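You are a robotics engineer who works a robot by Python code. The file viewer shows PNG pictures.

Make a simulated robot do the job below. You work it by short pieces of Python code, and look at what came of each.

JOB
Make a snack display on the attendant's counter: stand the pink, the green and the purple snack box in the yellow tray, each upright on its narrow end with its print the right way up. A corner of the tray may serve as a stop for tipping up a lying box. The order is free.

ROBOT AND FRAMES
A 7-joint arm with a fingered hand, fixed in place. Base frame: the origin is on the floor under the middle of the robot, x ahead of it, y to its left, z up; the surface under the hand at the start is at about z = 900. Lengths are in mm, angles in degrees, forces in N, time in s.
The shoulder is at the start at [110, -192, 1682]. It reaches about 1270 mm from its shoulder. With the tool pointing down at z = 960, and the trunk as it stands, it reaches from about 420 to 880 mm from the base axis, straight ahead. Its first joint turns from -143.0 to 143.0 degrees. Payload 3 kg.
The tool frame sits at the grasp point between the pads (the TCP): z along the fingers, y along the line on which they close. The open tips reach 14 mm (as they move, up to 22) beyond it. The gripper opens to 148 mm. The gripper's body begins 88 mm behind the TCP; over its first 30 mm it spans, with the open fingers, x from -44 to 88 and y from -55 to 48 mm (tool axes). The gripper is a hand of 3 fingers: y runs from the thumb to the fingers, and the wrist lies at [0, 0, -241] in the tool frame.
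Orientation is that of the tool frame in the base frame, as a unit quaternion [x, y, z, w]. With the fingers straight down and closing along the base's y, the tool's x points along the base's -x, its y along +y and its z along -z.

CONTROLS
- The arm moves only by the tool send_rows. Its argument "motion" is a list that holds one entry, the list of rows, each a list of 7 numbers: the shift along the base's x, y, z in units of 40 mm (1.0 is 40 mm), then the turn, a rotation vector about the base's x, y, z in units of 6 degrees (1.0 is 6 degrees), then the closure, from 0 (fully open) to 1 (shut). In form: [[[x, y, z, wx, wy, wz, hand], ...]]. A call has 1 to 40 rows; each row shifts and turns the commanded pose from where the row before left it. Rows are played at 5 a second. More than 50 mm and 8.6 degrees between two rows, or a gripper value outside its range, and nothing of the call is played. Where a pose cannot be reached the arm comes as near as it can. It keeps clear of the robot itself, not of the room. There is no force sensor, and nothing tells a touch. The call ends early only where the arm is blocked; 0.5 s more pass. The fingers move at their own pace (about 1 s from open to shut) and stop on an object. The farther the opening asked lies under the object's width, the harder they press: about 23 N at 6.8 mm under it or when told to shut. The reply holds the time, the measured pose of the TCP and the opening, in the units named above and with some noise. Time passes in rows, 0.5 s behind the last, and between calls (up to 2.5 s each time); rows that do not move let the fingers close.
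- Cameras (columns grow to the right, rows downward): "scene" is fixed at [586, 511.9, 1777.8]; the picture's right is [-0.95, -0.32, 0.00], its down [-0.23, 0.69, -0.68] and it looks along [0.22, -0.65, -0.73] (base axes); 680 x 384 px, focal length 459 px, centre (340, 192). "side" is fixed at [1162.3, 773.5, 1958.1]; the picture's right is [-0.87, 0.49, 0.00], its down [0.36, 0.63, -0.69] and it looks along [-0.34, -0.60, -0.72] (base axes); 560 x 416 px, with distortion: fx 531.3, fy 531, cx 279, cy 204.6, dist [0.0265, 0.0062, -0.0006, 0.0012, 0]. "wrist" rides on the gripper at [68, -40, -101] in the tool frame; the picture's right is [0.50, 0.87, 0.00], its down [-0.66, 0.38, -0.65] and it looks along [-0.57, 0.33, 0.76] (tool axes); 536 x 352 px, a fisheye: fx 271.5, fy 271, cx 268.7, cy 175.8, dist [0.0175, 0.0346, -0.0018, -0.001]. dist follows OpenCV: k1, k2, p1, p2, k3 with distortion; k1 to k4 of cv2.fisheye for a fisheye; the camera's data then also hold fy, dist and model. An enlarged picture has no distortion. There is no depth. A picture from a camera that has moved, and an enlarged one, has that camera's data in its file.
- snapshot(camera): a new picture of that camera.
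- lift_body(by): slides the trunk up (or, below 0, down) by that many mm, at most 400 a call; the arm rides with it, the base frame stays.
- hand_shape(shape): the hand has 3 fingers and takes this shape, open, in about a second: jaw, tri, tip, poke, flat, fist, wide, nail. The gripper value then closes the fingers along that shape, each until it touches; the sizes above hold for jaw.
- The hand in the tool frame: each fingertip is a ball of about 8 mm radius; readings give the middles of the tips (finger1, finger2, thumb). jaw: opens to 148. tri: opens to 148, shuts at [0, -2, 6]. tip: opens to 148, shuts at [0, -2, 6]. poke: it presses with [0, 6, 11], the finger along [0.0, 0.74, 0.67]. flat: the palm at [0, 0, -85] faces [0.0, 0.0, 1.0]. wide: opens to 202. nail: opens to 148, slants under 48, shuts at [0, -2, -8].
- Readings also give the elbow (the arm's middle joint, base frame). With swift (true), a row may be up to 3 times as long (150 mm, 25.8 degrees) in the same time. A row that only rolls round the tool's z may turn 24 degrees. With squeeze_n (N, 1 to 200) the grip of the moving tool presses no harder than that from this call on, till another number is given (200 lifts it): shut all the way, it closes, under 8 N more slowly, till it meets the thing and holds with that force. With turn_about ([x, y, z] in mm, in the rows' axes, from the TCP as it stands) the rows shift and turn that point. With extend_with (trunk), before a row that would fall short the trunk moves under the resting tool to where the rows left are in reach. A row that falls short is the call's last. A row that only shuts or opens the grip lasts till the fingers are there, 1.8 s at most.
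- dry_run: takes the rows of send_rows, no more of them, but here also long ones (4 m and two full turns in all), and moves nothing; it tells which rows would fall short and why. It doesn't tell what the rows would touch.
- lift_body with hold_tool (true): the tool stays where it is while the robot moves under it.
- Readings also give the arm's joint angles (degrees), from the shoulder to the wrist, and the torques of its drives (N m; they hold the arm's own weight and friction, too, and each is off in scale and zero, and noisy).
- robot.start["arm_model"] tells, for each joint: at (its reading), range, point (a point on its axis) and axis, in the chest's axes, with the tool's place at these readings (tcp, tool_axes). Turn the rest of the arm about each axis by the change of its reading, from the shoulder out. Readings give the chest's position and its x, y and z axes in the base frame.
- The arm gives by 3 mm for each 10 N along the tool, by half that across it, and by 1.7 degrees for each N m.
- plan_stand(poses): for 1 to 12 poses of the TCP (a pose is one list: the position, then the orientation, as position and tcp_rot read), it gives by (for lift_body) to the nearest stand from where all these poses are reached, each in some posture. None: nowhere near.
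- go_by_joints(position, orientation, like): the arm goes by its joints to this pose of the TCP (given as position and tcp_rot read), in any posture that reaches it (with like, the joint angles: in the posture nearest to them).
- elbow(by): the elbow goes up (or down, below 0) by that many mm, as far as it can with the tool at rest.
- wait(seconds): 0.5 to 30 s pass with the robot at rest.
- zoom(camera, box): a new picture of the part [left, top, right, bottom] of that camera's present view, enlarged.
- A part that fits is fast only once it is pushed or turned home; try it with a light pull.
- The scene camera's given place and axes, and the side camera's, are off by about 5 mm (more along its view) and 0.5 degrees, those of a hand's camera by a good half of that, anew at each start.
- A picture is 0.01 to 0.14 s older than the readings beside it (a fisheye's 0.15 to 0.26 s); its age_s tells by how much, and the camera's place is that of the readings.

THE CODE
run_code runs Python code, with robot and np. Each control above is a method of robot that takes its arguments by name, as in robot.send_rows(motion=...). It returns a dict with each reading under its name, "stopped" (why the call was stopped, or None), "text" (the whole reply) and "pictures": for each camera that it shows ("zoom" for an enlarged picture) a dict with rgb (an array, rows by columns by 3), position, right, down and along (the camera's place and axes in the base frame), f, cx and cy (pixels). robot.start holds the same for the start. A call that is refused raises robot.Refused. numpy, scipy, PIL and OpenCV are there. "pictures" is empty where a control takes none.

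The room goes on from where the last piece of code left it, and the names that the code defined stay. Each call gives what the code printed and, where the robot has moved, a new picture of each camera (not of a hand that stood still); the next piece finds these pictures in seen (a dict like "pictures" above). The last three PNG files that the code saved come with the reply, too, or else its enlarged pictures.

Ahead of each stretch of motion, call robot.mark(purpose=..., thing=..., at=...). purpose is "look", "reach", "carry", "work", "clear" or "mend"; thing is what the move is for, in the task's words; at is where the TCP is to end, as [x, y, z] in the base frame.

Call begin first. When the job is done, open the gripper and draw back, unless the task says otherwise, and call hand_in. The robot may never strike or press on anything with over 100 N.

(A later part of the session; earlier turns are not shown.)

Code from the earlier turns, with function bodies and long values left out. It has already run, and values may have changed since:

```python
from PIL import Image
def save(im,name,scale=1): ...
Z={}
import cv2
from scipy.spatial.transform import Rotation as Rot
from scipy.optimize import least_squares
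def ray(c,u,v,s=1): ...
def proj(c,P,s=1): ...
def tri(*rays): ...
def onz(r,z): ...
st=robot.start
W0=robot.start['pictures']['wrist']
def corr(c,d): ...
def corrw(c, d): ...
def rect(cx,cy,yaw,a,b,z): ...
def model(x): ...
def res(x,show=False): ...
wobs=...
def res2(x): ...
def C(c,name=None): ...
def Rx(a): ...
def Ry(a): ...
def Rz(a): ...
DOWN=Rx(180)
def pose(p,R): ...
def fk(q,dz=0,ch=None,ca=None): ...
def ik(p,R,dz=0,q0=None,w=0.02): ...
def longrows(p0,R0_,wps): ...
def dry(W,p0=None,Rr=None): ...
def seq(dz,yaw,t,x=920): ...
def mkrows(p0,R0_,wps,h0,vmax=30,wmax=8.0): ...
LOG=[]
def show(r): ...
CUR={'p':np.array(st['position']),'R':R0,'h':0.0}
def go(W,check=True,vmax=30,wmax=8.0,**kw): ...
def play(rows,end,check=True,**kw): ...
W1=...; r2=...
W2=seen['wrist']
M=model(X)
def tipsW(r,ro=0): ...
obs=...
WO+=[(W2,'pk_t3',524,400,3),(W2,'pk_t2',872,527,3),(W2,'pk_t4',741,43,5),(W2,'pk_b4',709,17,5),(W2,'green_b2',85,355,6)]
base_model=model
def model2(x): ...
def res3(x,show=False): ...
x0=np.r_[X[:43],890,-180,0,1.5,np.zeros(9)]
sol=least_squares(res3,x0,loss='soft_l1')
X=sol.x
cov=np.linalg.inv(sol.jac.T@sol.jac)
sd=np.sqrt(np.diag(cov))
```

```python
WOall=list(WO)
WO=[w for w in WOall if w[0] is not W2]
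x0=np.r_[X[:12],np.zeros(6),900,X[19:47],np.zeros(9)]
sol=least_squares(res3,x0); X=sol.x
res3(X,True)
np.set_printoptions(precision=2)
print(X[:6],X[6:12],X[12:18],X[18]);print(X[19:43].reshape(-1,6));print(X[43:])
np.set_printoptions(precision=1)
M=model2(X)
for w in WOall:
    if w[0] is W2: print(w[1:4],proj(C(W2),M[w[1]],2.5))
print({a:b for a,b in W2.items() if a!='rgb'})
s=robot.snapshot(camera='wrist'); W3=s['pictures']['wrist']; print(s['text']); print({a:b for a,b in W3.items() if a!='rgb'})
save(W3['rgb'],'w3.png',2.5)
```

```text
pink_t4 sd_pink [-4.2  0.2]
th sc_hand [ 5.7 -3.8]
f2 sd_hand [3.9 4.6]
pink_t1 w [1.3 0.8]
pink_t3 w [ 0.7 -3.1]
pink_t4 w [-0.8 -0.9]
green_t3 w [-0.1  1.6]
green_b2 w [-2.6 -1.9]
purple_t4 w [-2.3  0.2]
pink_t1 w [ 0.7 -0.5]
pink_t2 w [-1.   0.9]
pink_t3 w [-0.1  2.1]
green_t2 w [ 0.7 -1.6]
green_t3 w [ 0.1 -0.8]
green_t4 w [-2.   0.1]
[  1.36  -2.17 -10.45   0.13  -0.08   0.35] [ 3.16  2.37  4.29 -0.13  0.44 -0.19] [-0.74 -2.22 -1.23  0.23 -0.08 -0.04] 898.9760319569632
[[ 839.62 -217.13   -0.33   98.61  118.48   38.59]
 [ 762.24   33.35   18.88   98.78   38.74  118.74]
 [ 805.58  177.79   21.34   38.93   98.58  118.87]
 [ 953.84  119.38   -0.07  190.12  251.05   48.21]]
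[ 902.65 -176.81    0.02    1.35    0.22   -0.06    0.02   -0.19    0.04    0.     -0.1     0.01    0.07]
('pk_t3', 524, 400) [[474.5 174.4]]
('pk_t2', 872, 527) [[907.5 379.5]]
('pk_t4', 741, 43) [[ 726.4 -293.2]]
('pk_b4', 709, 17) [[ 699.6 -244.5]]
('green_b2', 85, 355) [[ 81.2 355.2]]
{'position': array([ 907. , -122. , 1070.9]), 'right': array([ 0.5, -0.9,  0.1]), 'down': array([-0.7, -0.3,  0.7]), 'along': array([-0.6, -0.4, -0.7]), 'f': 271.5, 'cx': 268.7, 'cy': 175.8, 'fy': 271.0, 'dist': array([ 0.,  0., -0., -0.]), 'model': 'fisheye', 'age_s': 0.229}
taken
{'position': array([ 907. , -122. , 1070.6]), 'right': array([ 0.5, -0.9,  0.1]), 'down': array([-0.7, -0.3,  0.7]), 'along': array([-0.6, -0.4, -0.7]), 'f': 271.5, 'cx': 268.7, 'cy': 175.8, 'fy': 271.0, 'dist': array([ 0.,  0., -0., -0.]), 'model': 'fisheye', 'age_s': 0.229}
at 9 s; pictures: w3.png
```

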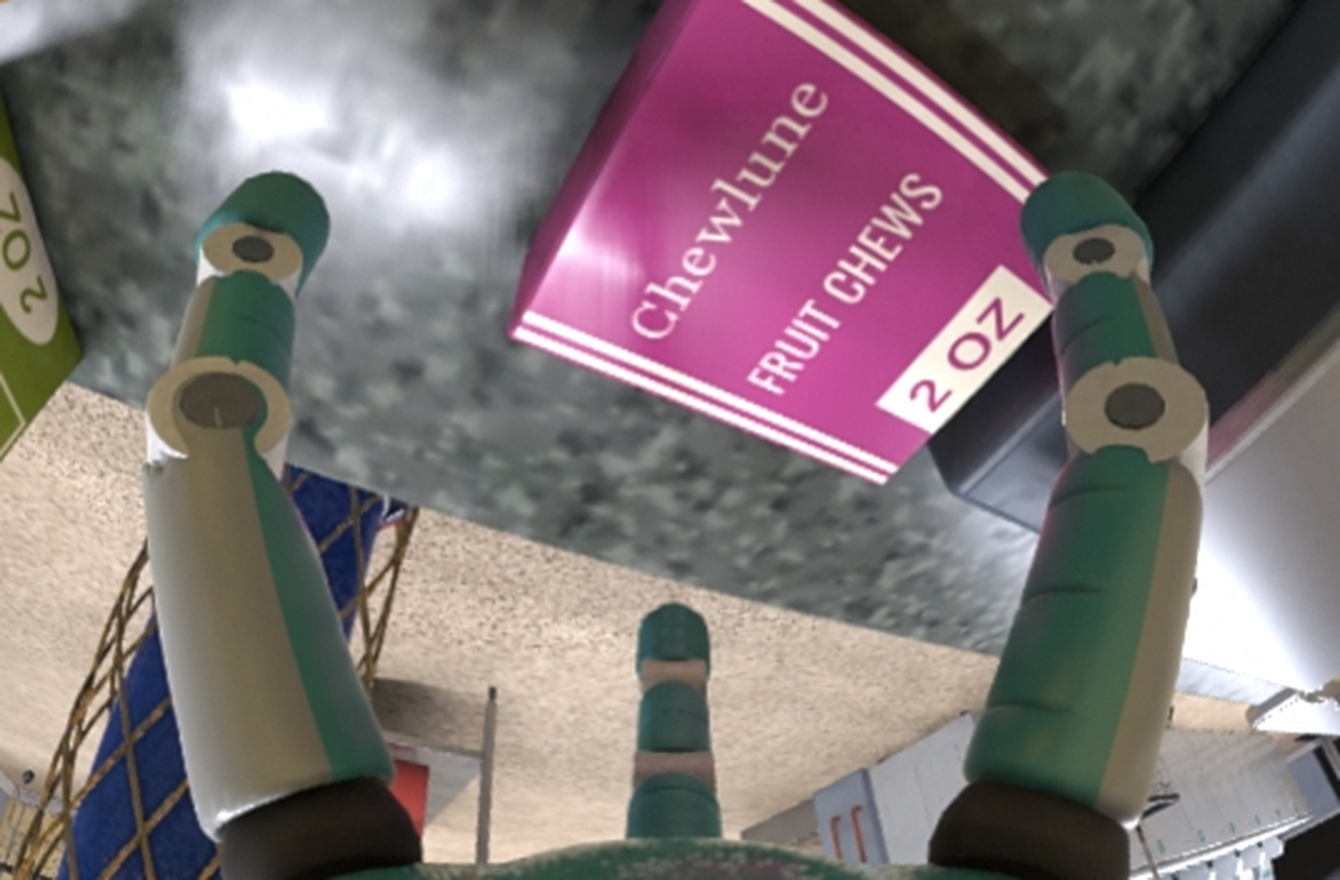

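```python
r3=robot.wait(seconds=1.0); show(r3)
W4=robot.snapshot(camera='wrist')['pictures']['wrist']
Z['sc_pink3']=robot.zoom(camera='scene',box=[262,168,375,238])['pictures']['zoom']
Z['sd_pink3']=robot.zoom(camera='side',box=[143,180,236,249])['pictures']['zoom']
def overlay(c,name,Ps,s=2):
    im=cv2.resize(c['rgb'],None,fx=s,fy=s,interpolation=cv2.INTER_CUBIC).copy()
    for u,v in proj(C(c),np.array(Ps),s):
        if abs(u)<5000 and abs(v)<5000: cv2.circle(im,(int(round(u)),int(round(v))),4,(0,255,255),1,cv2.LINE_AA)
    Image.fromarray(im).save(name)
Ps=[M[k] for k in M if k.startswith('pk_')]
overlay(Z['sc_pink3'],'a.png',Ps);overlay(Z['sd_pink3'],'b.png',Ps);overlay(W4,'c.png',Ps,2.5)
```

```text
None t 9.7 p [839.6, -170.6, 972.2] gap 147.8 tips [[70.6, 41.9, 6.1], [-71.2, 41.9, 6.4], [0.3, -81.9, 6.4]]
  q [37.2, 21.0, -30.8, 10.3, -31.6, -38.8, 97.4] elbow [597.3, -180.3, 1219.9] chest [-18.1, -1.4, 1411.1] tau [-1.35, 13.33, -5.64, 3.98, -0.16, -0.03, 0.26]
at 10 s; pictures: scene, wrist, side, a.png, b.png, c.png
```

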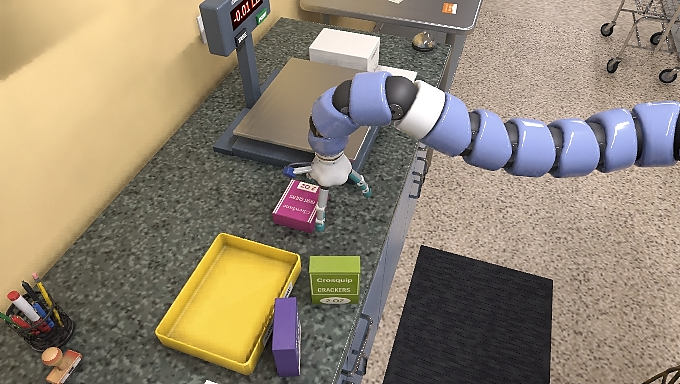

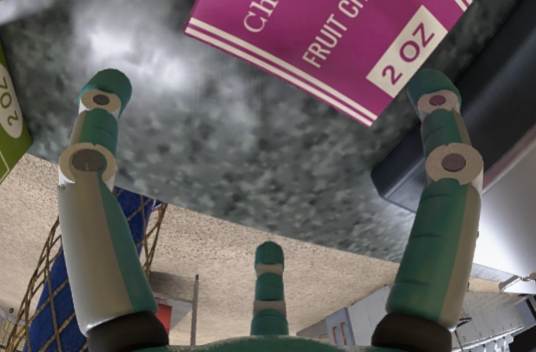

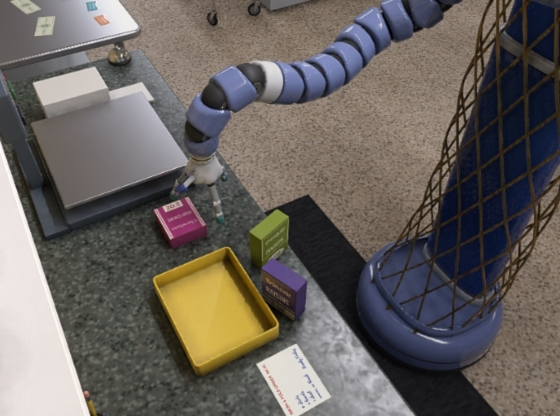

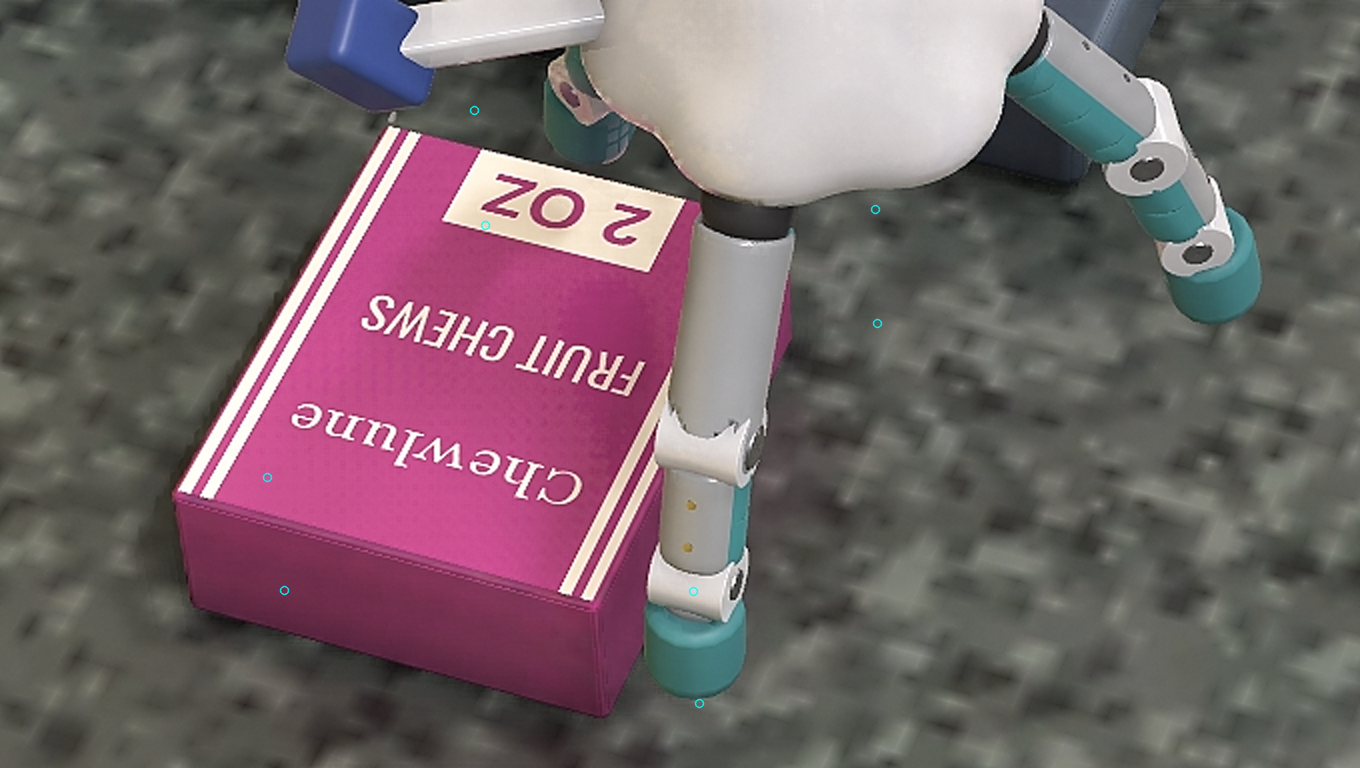

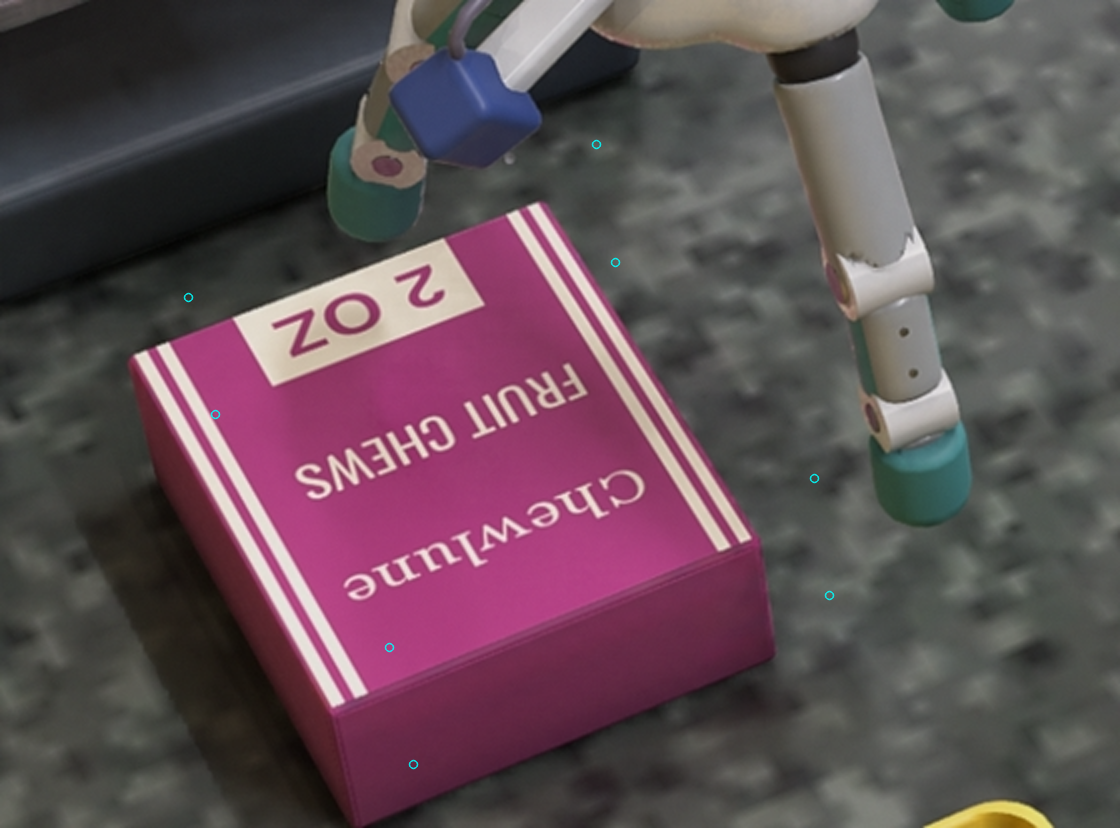

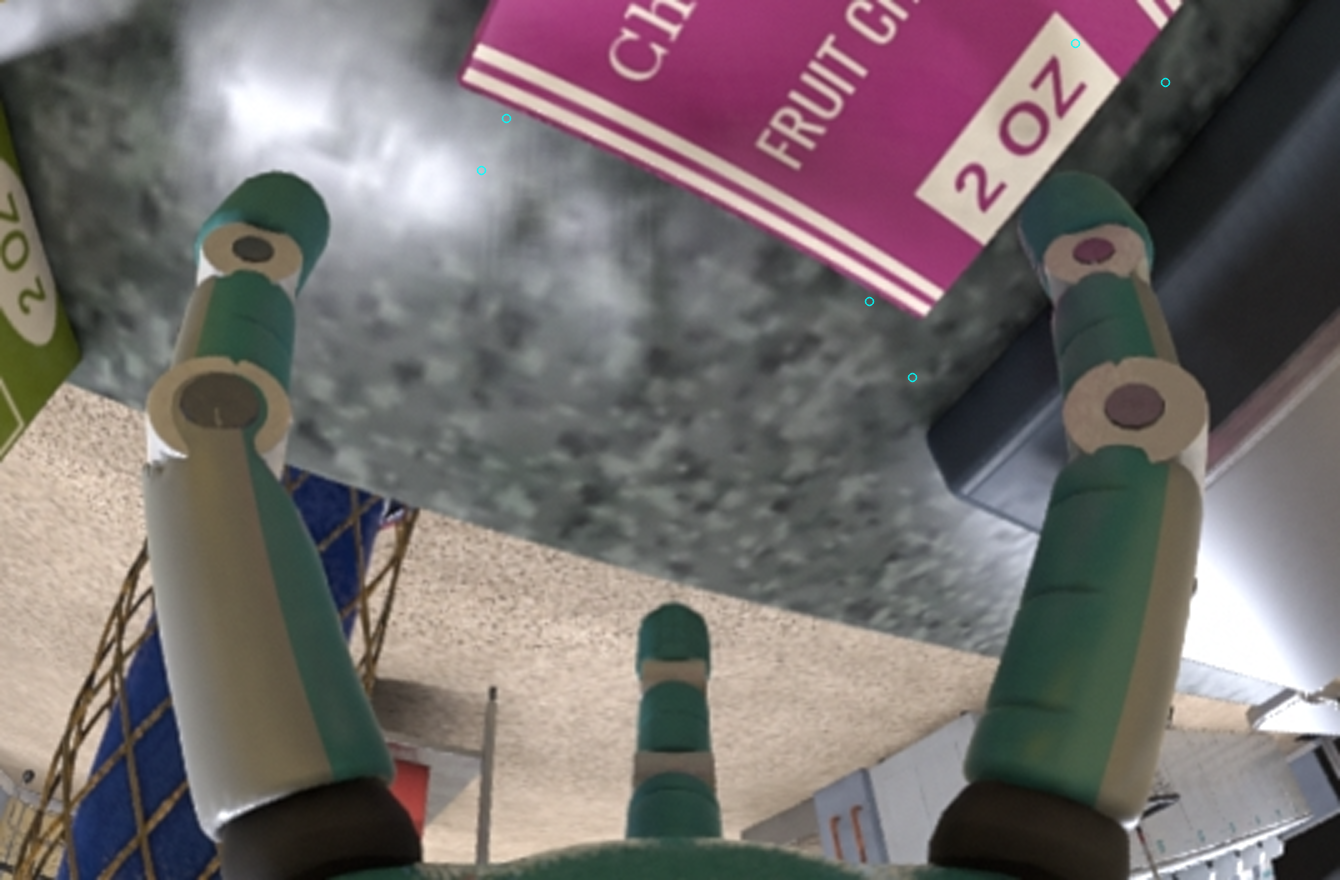

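```python
s=robot.zoom(camera='scene',box=[262,168,375,238]); A=s['pictures']['zoom']
W5=robot.snapshot(camera='wrist')['pictures']['wrist']
def pinkmask(im):
    im=im.astype(int); return (im[...,0]>im[...,1]+40)&(im[...,2]>im[...,1]+15)
for a,b in((A,Z['sc_pink3']),(W5,W4),(seen['wrist'],W4)):
    ma,mb=pinkmask(a['rgb']),pinkmask(b['rgb'])
    print(ma.sum(),mb.sum(),np.argwhere(ma).mean(0),np.argwhere(mb).mean(0))
obs=[o for o in obs if not o[0].startswith('pk_')]
obs+=[('pk_t1','sc_pink3',388,125,3),('pk_t3','sc_pink3',602,608,3),('pk_t4','sc_pink3',172,495,3),('pk_b4','sc_pink3',192,606,3),('pk_b3','sc_pink3',607,718,3),
      ('pk_t1','sd_pink3',129,358,3),('pk_t2','sd_pink3',545,201,3),('pk_t3','sd_pink3',761,539,3),('pk_t4','sd_pink3',337,713,3),('pk_b3','sd_pink3',776,656,3)]
WO=[w for w in WOall if w[0] is not W2]+[(W2,'green_b2',85,355,6)]
W4m=dict(W4); W4m['position']=(W4['position']+W5['position']+W3['position']+W2['position'])/4
WO+=[(W4m,'pk_t3',458,82,4),(W4m,'pk_t2',926,318,4)]
r2=dict(r2); r2['position']=list((np.array(LOG[1]['position'])+np.array(r3['position']))/2)
sol=least_squares(res3,X); X=sol.x
res3(X,True)
np.set_printoptions(precision=2)
print(X[:6],X[6:12],X[12:18],X[18]);print(X[19:43].reshape(-1,6));print(X[43:])
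np.set_printoptions(precision=1)
print([w['position'] for w in(W2,W3,W4,W5)], CUR['p'])
```

```text
44588 44593 [223.9 225.4] [223.9 225.4]
15019 15162 [ 39.  324.5] [ 39.1 324.3]
14936 15162 [ 38.9 324.5] [ 39.1 324.3]
pink_t4 sd_pink [-4.2  0.5]
th sc_hand [ 5.9 -4. ]
f2 sd_hand [3.7 4.6]
pink_t1 w [1.1 0.4]
pink_t3 w [ 0.9 -3.4]
pink_t4 w [-0.8 -1.2]
green_t3 w [0.3 2.1]
green_b2 w [-2.1 -1.9]
purple_t4 w [-2.3  0.7]
pink_t1 w [1.  0.4]
pink_t2 w [-1.   1.7]
pink_t3 w [-0.2  2.8]
green_t2 w [ 0.8 -0.8]
green_t3 w [0.2 0. ]
green_t4 w [-2.4  1.2]
green_b2 w [-2.7  1.1]
pk_t3 w [ 1.7 -1.7]
pk_t2 w [-1.7 -1.6]
[  1.52  -2.41 -10.68   0.12  -0.05   0.35] [ 3.06  2.29  3.68 -0.15  0.45 -0.19] [-0.3  -3.32 -1.19  0.11 -0.12 -0.12] 898.7816098795803
[[ 839.45 -217.41   -0.31   98.61  118.5    38.53]
 [ 762.07   33.05   18.91   98.78   38.76  118.66]
 [ 805.39  177.5    21.35   38.93   98.58  118.78]
 [ 953.62  119.08   -0.06  190.1   251.07   48.08]]
[ 919.77 -166.19    0.29    1.37    0.14   -0.05   -0.04   -0.11    0.14    0.18   -0.09   -0.09   -0.05]
[array([ 907. , -122. , 1070.9]), array([ 907. , -122. , 1070.6]), array([ 905.9, -121.1, 1071.3]), array([ 905.9, -121.1, 1071.3])] [ 839. -172.  970.]
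at 10 s; pictures: 108_zoom.png
```

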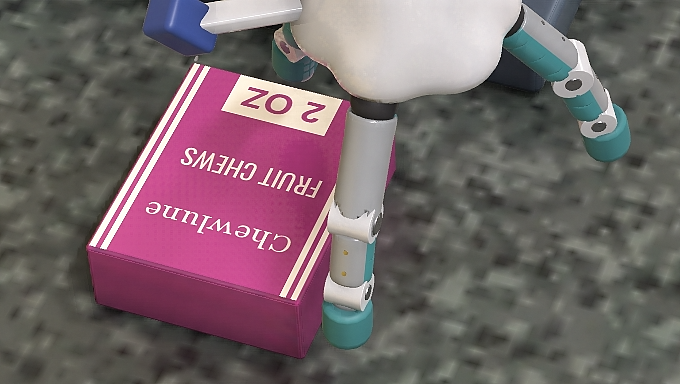

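```python
CUR['p']=np.array([839.9,-169.8,973.0])
RG_=Rz(0.3)*Rx(-5)*DOWN
G=np.array([919.5,-119.5,925.0])
W=[([880,-145,971],RG_,0.02,25),([908,-127,965],RG_,0.05,18),([G[0],G[1],951],RG_,0.07,12),(G,RG_,0.07,10)]
# whole sequence first, by dry run
yaw=-10
chk=[(w[0],w[1]) for w in W]+[([918,-118,975],Rx(5)*DOWN),([918,-60,1050],Rz(yaw/2)*Rx(45)*DOWN),([922,36,1075],Rz(yaw)*Rx(85)*DOWN),([922,36,1008],Rz(yaw)*Rx(85)*DOWN)]
d=dry(chk,CUR['p'],CUR['R']);print(d)
if d.startswith('every'):
    robot.mark(purpose='reach',thing='pink snack box',at=list(map(float,G)))
    r4=go(W)
    Z['sc_g']=robot.zoom(camera='scene',box=[240,160,364,240])['pictures']['zoom']
    Z['sd_g']=robot.zoom(camera='side',box=[133,175,236,251])['pictures']['zoom']
    M=model2(X);Ps=[M[k] for k in M if k.startswith('pk_')]+list(tipsW(r4,1.4))
    overlay(Z['sc_g'],'a.png',Ps);overlay(Z['sd_g'],'b.png',Ps)
```

```text
every row is in reach
None t 12.1 p [908.9, -128.9, 925.4] gap 135.7 tips [[66.9, 38.3, 5.0], [-65.7, 37.2, 5.7], [0.8, -77.0, 6.6]]
  q [12.6, 26.6, -13.1, 3.7, -9.2, -32.4, 103.5] elbow [668.9, -158.3, 1240.0] chest [-18.3, -2.6, 1410.7] tau [-0.92, 18.51, -2.21, 3.38, -0.16, -0.24, 0.2]
  rows 9 err [-10.6  -9.4   0.4] [ 0.2 -0.2 -1.4]
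at 12 s; pictures: scene, wrist, side, a.png, b.png
```

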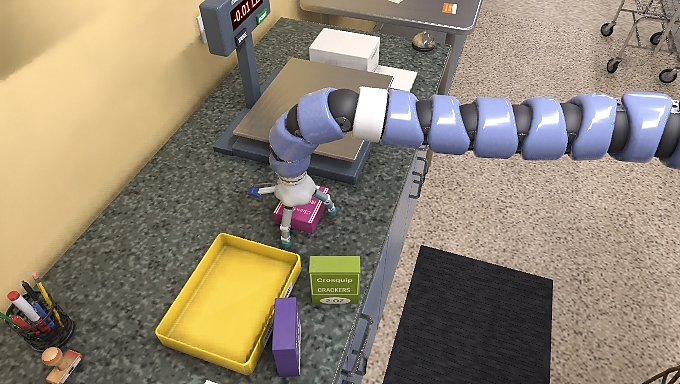

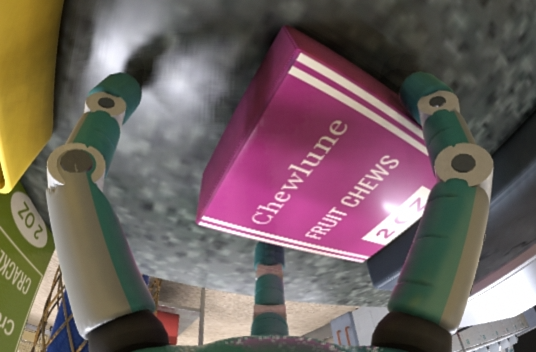

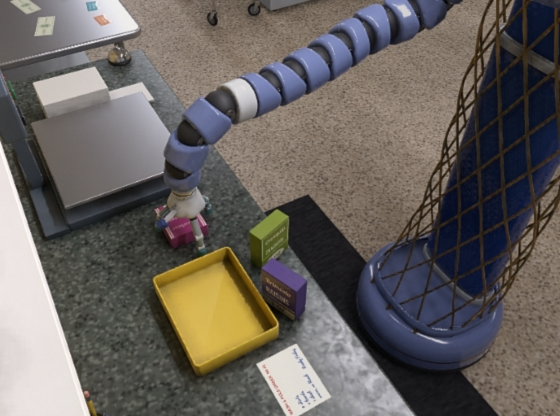

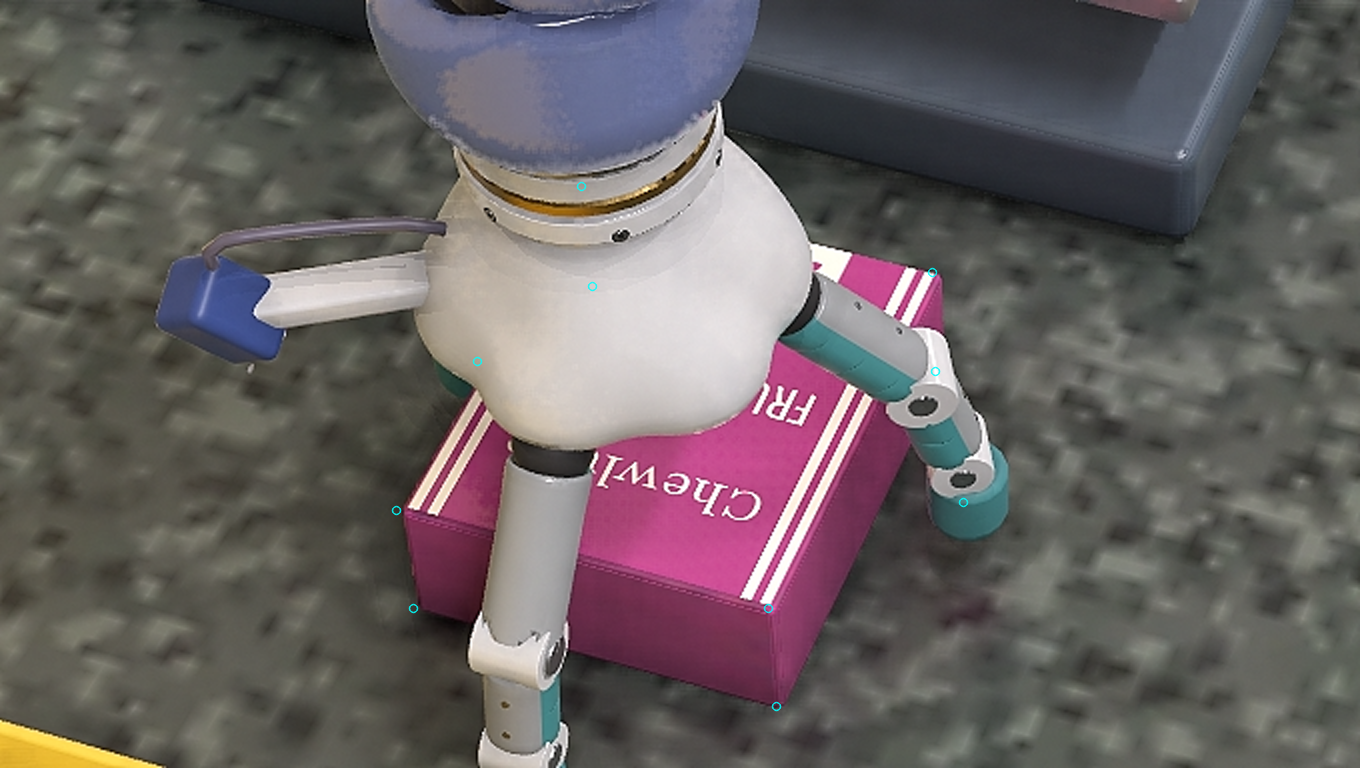

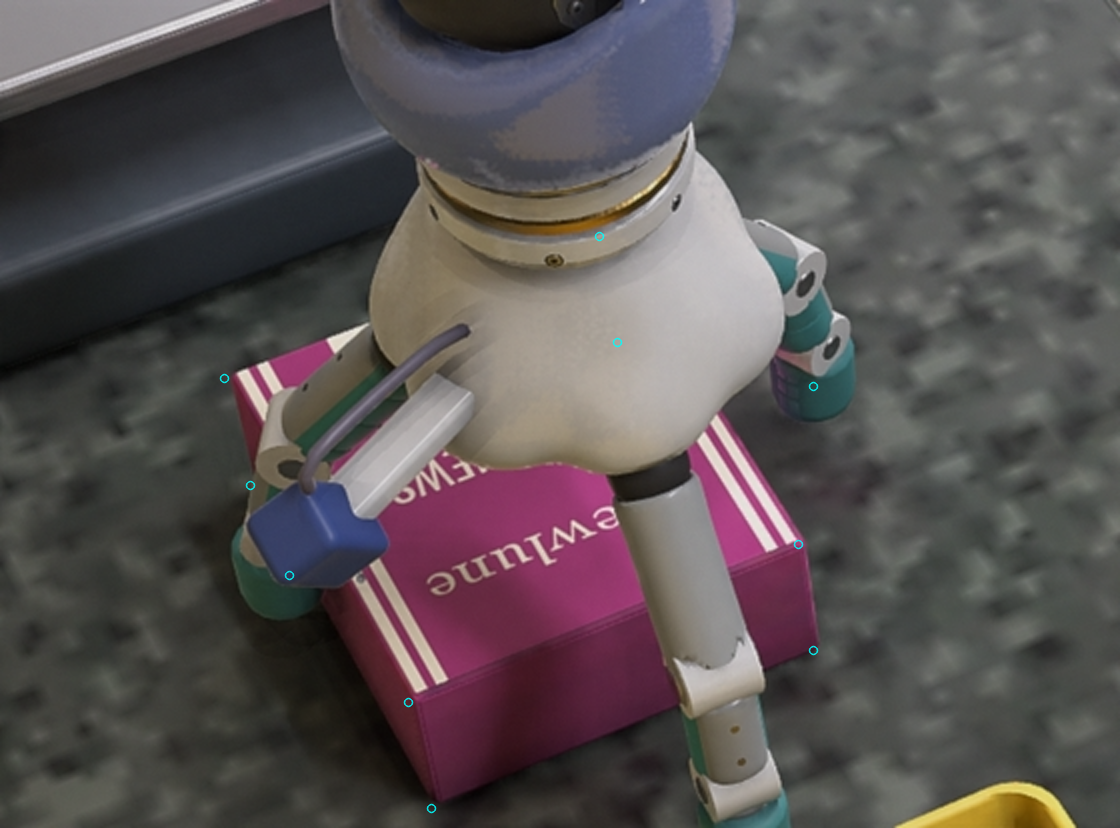

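```python
print(r4['text'])
r5=robot.wait(seconds=0.5); show(r5)
print(np.array(r5['position'])-CUR['p'],np.degrees((Rot.from_quat(r5['tcp_rot'])*CUR['R'].inv()).as_rotvec()))
d=robot.dry_run(motion=[[[0,0,0,0,0,0,0.07]]]);print(d['text']);print(tipsW(r5))
for r in LOG: 
    p,R,_=fk(np.array(r['joint angles']),ch=r['chest position'],ca=r['chest axes']); print(p-r['position'],np.degrees((R*Rot.from_quat(r['tcp_rot']).inv()).as_rotvec()))
```

```text
time: 12.1
position: [908.9, -128.9, 925.4]
tcp_rot: [0.999, -0.01, 0.001, 0.042]
finger_gap: 135.7
shape: jaw
fingertips: [[66.9, 38.3, 5.0], [-65.7, 37.2, 5.7], [0.8, -77.0, 6.6]]
joint angles: [12.6, 26.6, -13.1, 3.7, -9.2, -32.4, 103.5]
joint torques: [-0.92, 18.51, -2.21, 3.38, -0.16, -0.24, 0.2]
elbow: [668.9, -158.3, 1240.0]
out of reach, approached as far as the arm can: row 9 (row 9: the arm is stretched; short by 13.0 mm and 0.0 degrees)
joints allow a turn about the tool's z of: [70.0, -270.0]
trunk travel left (down, up): [-610.0, 280.0]
chest position: [-18.3, -2.6, 1410.7]
chest axes: [[0.9999, 0.0, 0.013], [-0.0001, 1.0, 0.0012], [-0.013, -0.0012, 0.9999]]
None t 12.6 p [909.0, -128.9, 925.5] gap 137.0 tips [[66.9, 38.3, 5.0], [-65.7, 37.2, 5.7], [0.8, -77.0, 6.6]]
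  q [12.6, 26.6, -13.1, 3.7, -9.2, -32.4, 103.4] elbow [668.9, -158.3, 1240.0] chest [-18.3, -2.6, 1410.7] tau [-1.15, 18.49, -1.92, 4.29, -0.05, -0.46, 0.29]
[-10.5  -9.4   0.5] [ 0.2 -0.2 -1.4]
every row is in reach
fingertips at the last pose, as now bent (base frame): [[987.0, -156.0, 919.0], [854.0, -157.0, 919.0], [920.0, -42.0, 909.0]]
[[ 975.1 -168.8  923.9]
 [ 842.6 -165.1  922.8]
 [ 911.4  -52.8  912.5]]
[ 40.    6.  -25.7] [-0.1  0.8  0. ]
[ 39.4   3.6 -24.3] [-0.   0.9 -0.2]
[ 39.7   6.7 -24. ] [-0.1  1.   0.1]
[13.3 16.9 -3.7] [-0.1  0.6 -0.1]
[13.2 16.9 -3.8] [-0.1  0.6 -0. ]
at 13 s; pictures: scene, wrist, side
```

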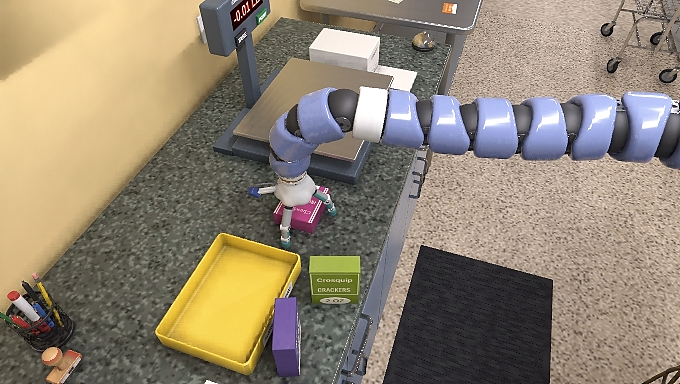

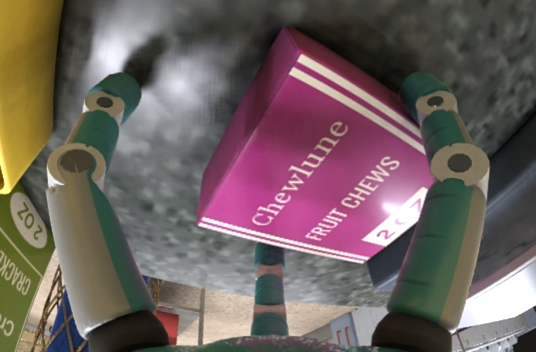

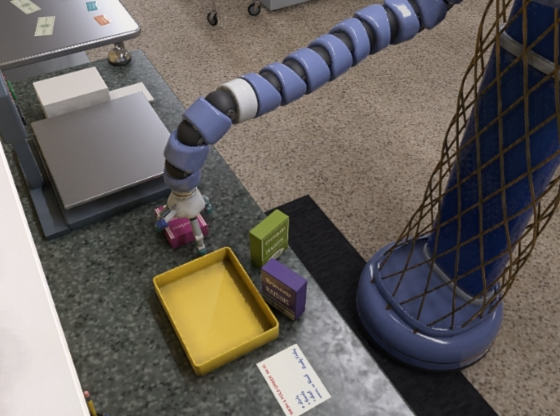

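```python
G=np.array([917.5,-120.0,925.0])
r6=go([(G,RG_,0.07,1.5)])
print(r6['text'])
```

```text
None t 13.4 p [908.5, -128.3, 924.2] gap 137.1 tips [[67.4, 39.3, 6.3], [-65.7, 37.2, 5.7], [0.8, -77.0, 6.6]]
  q [12.6, 26.5, -13.1, 3.7, -9.3, -32.4, 103.4] elbow [666.5, -155.7, 1239.6] chest [-18.3, -2.6, 1410.7] tau [-0.47, 18.5, -2.09, 3.88, -0.14, -0.47, 0.26]
  rows 2 err [-9.  -8.3 -0.8] [ 0.2 -0.2 -1.4]
time: 13.4
position: [908.5, -128.3, 924.2]
tcp_rot: [0.999, -0.01, 0.001, 0.042]
finger_gap: 137.1
shape: jaw
fingertips: [[67.4, 39.3, 6.3], [-65.7, 37.2, 5.7], [0.8, -77.0, 6.6]]
joint angles: [12.6, 26.5, -13.1, 3.7, -9.3, -32.4, 103.4]
joint torques: [-0.47, 18.5, -2.09, 3.88, -0.14, -0.47, 0.26]
elbow: [666.5, -155.7, 1239.6]
out of reach, approached as far as the arm can: row 2 (row 2: the arm is stretched; short by 13.0 mm and 0.0 degrees)
joints allow a turn about the tool's z of: [70.0, -270.0]
trunk travel left (down, up): [-610.0, 280.0]
chest position: [-18.3, -2.6, 1410.7]
chest axes: [[0.9999, 0.0, 0.013], [0.0, 1.0, 0.0012], [-0.013, -0.0012, 0.9999]]
at 13 s; pictures: scene, wrist, side
```

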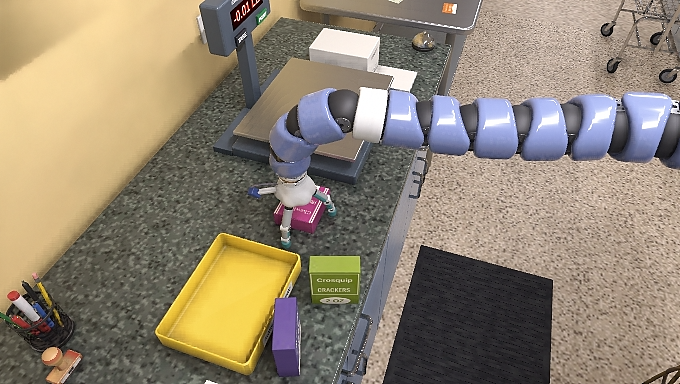

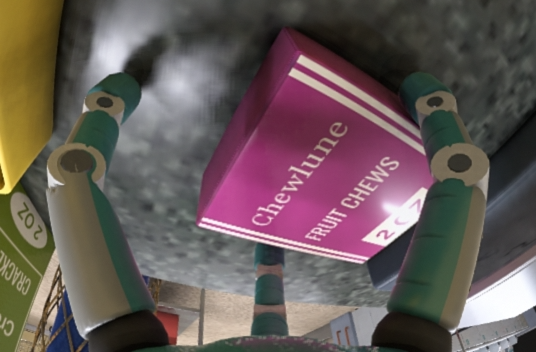

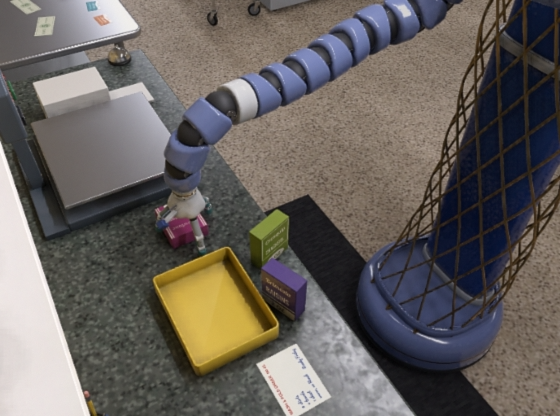

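```python
for dx,dy,dz in[(0,0,0),(10,0,0),(20,0,0),(30,0,0),(40,0,0),(60,0,0),(0,30,0),(0,0,30),(0,0,-20),(-10,-9,0)]:
    d=robot.dry_run(motion=[[[dx/40,dy/40,dz/40,0,0,0,0.07]]]);print((dx,dy,dz),d['text'][:330].replace('\n',' | '))
print(robot.plan_stand(poses=[pose(G,RG_)]))
q=np.array(r6['joint angles']);print(fk(q,ch=r6['chest position'],ca=r6['chest axes'])[2])
```

```text
(0, 0, 0) every row is in reach | fingertips at the last pose, as now bent (base frame): [[985.0, -158.0, 919.0], [852.0, -157.0, 919.0], [918.0, -42.0, 909.0]]
(10, 0, 0) every row is in reach | fingertips at the last pose, as now bent (base frame): [[995.0, -158.0, 919.0], [862.0, -157.0, 919.0], [928.0, -42.0, 909.0]]
(20, 0, 0) every row is in reach | fingertips at the last pose, as now bent (base frame): [[1005.0, -158.0, 919.0], [872.0, -157.0, 919.0], [938.0, -42.0, 909.0]]
(30, 0, 0) would fall short: row 1 (row 1: the arm can't take that pose from this posture; short by 7.0 mm and 0.0 degrees; the last pose is in reach with the trunk moved by -50.0 mm; with extend_with the robot looks for a place from which the rows are in reach) | fingertips at the last pose, as now bent (base frame): [[1015.0, -158.0, 919.0
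(40, 0, 0) would fall short: row 1 (row 1: the arm can't take that pose from this posture; short by 16.0 mm and 0.0 degrees; no clear posture reaches the last pose from here; it does with the tool turned by [11.0, -11.0, 1.0] degrees about the base axes; with extend_with the robot looks for a place from which the rows are in reach) | fingert
(60, 0, 0) would fall short: row 1 (row 1: the arm can't take that pose from this posture; short by 37.0 mm and 0.0 degrees; no clear posture reaches the last pose from here; it does with the tool turned by [11.0, -11.0, 1.0] degrees about the base axes; with extend_with the robot looks for a place from which the rows are in reach) | fingert
(0, 30, 0) every row is in reach | fingertips at the last pose, as now bent (base frame): [[985.0, -128.0, 919.0], [852.0, -127.0, 919.0], [918.0, -12.0, 909.0]]
(0, 0, 30) every row is in reach | fingertips at the last pose, as now bent (base frame): [[985.0, -158.0, 949.0], [852.0, -157.0, 949.0], [918.0, -42.0, 939.0]]
(0, 0, -20) every row is in reach | fingertips at the last pose, as now bent (base frame): [[985.0, -158.0, 899.0], [852.0, -157.0, 899.0], [918.0, -42.0, 889.0]]
(-10, -9, 0) every row is in reach | fingertips at the last pose, as now bent (base frame): [[975.0, -167.0, 919.0], [842.0, -166.0, 919.0], [908.0, -51.0, 909.0]]
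{'stopped': None, 'text': 'by: -200.0', 'by': -200.0, 'pictures': {}}
[[ 112.9 -191.5 1493.5]
 [ 222.6 -216.1 1304.5]
 [ 373.9 -209.9 1277.3]
 [ 681.9 -136.  1258.2]
 [ 759.1 -118.4 1265.5]
 [ 923.7  -91.3 1158.1]
 [ 922.9  -96.6 1098.3]]
at 13 s; pictures: scene, wrist, side
```

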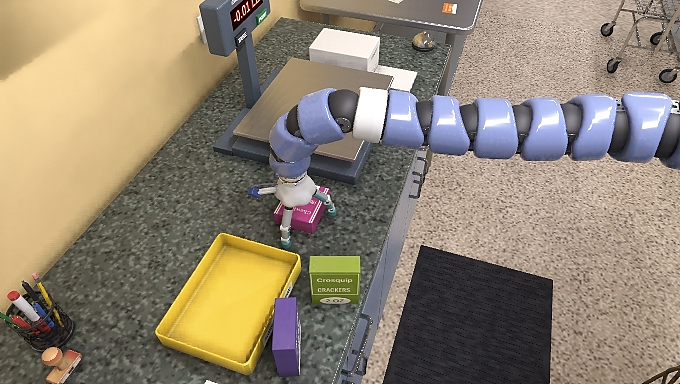

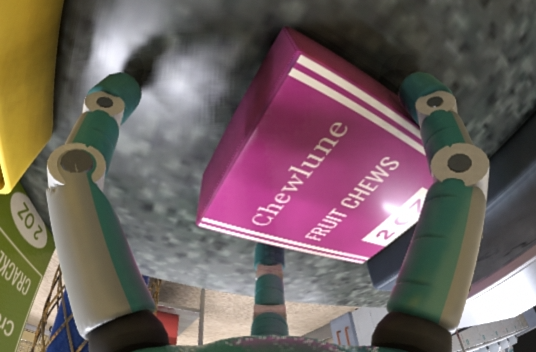

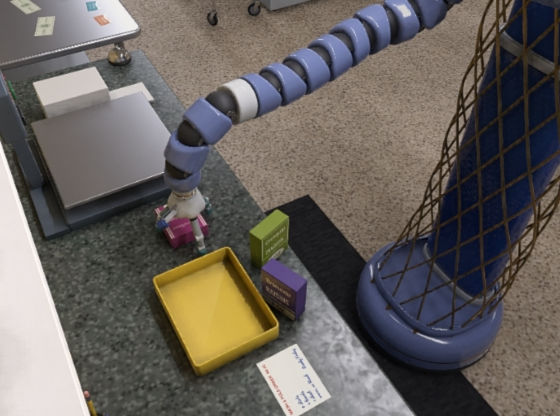

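```python
RG2=Ry(-4)*RG_
r7=go([(G,RG2,0.07,30,2.0)])
print(r7['text']); print(tipsW(r7))
```

```text
None t 14.3 p [915.5, -119.7, 923.3] gap 136.4 tips [[65.7, 39.7, 5.6], [-65.7, 37.2, 5.7], [0.8, -77.0, 6.6]]
  q [20.0, 28.2, -18.6, 0.7, -9.2, -28.9, 107.3] elbow [665.1, -163.9, 1262.2] chest [-18.6, -2.1, 1410.2] tau [-0.96, 17.05, -1.46, 4.49, -0.1, -0.22, 0.27]
  rows 2 err [-2.   0.3 -1.7] [-0.2 -0.2 -0. ]
time: 14.3
position: [915.5, -119.7, 923.3]
tcp_rot: [0.998, 0.001, 0.037, 0.045]
finger_gap: 136.4
shape: jaw
fingertips: [[65.7, 39.7, 5.6], [-65.7, 37.2, 5.7], [0.8, -77.0, 6.6]]
joint angles: [20.0, 28.2, -18.6, 0.7, -9.2, -28.9, 107.3]
joint torques: [-0.96, 17.05, -1.46, 4.49, -0.1, -0.22, 0.27]
elbow: [665.1, -163.9, 1262.2]
joints allow a turn about the tool's z of: [70.0, -280.0]
trunk travel left (down, up): [-610.0, 280.0]
chest position: [-18.6, -2.1, 1410.2]
chest axes: [[0.9999, 0.0, 0.013], [-0.0001, 1.0, 0.0013], [-0.013, -0.0013, 0.9999]]
[[ 981.4 -159.4  926.2]
 [ 850.4 -157.6  916.1]
 [ 916.9  -43.6  909.9]]
at 14 s; pictures: scene, wrist, side
```

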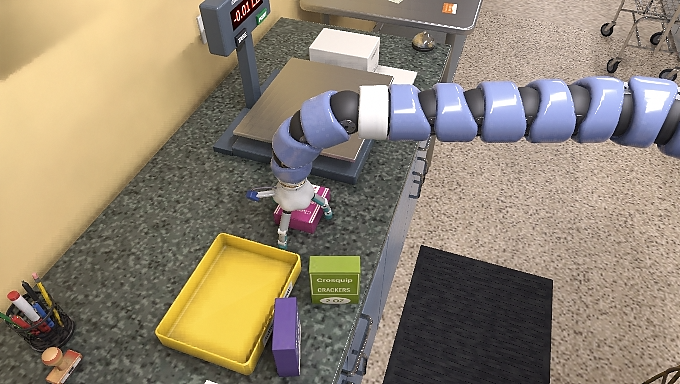

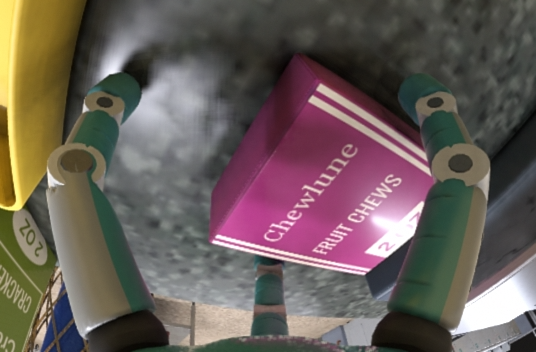

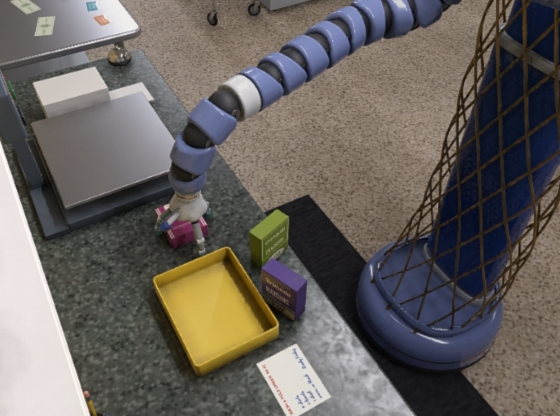

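```python
r8=play([[0,0,0,0,0,0,1.0]],(G,RG2,1.0),squeeze_n=14)
print(r8['text']); print(tipsW(r8))
Z['sc_g2']=robot.zoom(camera='scene',box=[235,170,359,250])['pictures']['zoom']
Z['sd_g2']=robot.zoom(camera='side',box=[133,180,236,256])['pictures']['zoom']
Ps=[M[k] for k in M if k.startswith('pk_')]+list(tipsW(r8,1.4))
overlay(Z['sc_g2'],'a.png',Ps);overlay(Z['sd_g2'],'b.png',Ps)
W8=robot.snapshot(camera='wrist')['pictures']['wrist'];overlay(W8,'c.png',Ps,2.5)
```

```text
None t 19.5 p [915.5, -120.1, 925.9] gap 102.9 tips [[55.5, 24.8, 6.8], [-54.1, 22.8, 6.2], [-0.2, -52.2, 7.2]]
  q [19.8, 28.3, -18.5, 0.6, -9.0, -28.9, 107.2] elbow [662.2, -159.0, 1262.2] chest [-18.8, -2.2, 1410.2] tau [-1.48, 15.2, -2.15, 2.89, 0.27, 0.2, 0.33]
  rows 1 err [-2.  -0.1  0.9] [-0.2 -0.2 -0. ]
time: 19.5
position: [915.5, -120.1, 925.9]
tcp_rot: [0.998, 0.001, 0.037, 0.045]
finger_gap: 102.9
shape: jaw
fingertips: [[55.5, 24.8, 6.8], [-54.1, 22.8, 6.2], [-0.2, -52.2, 7.2]]
joint angles: [19.8, 28.3, -18.5, 0.6, -9.0, -28.9, 107.2]
joint torques: [-1.48, 15.2, -2.15, 2.89, 0.27, 0.2, 0.33]
elbow: [662.2, -159.0, 1262.2]
joints allow a turn about the tool's z of: [70.0, -280.0]
trunk travel left (down, up): [-610.0, 280.0]
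chest position: [-18.8, -2.2, 1410.2]
chest axes: [[0.9999, 0.0, 0.0131], [0.0, 1.0, 0.0013], [-0.0131, -0.0013, 0.9999]]
[[ 971.3 -145.1  925.5]
 [ 862.  -143.7  917.8]
 [ 915.9  -68.8  914. ]]
at 21 s; pictures: scene, wrist, side, a.png, b.png, c.png
```

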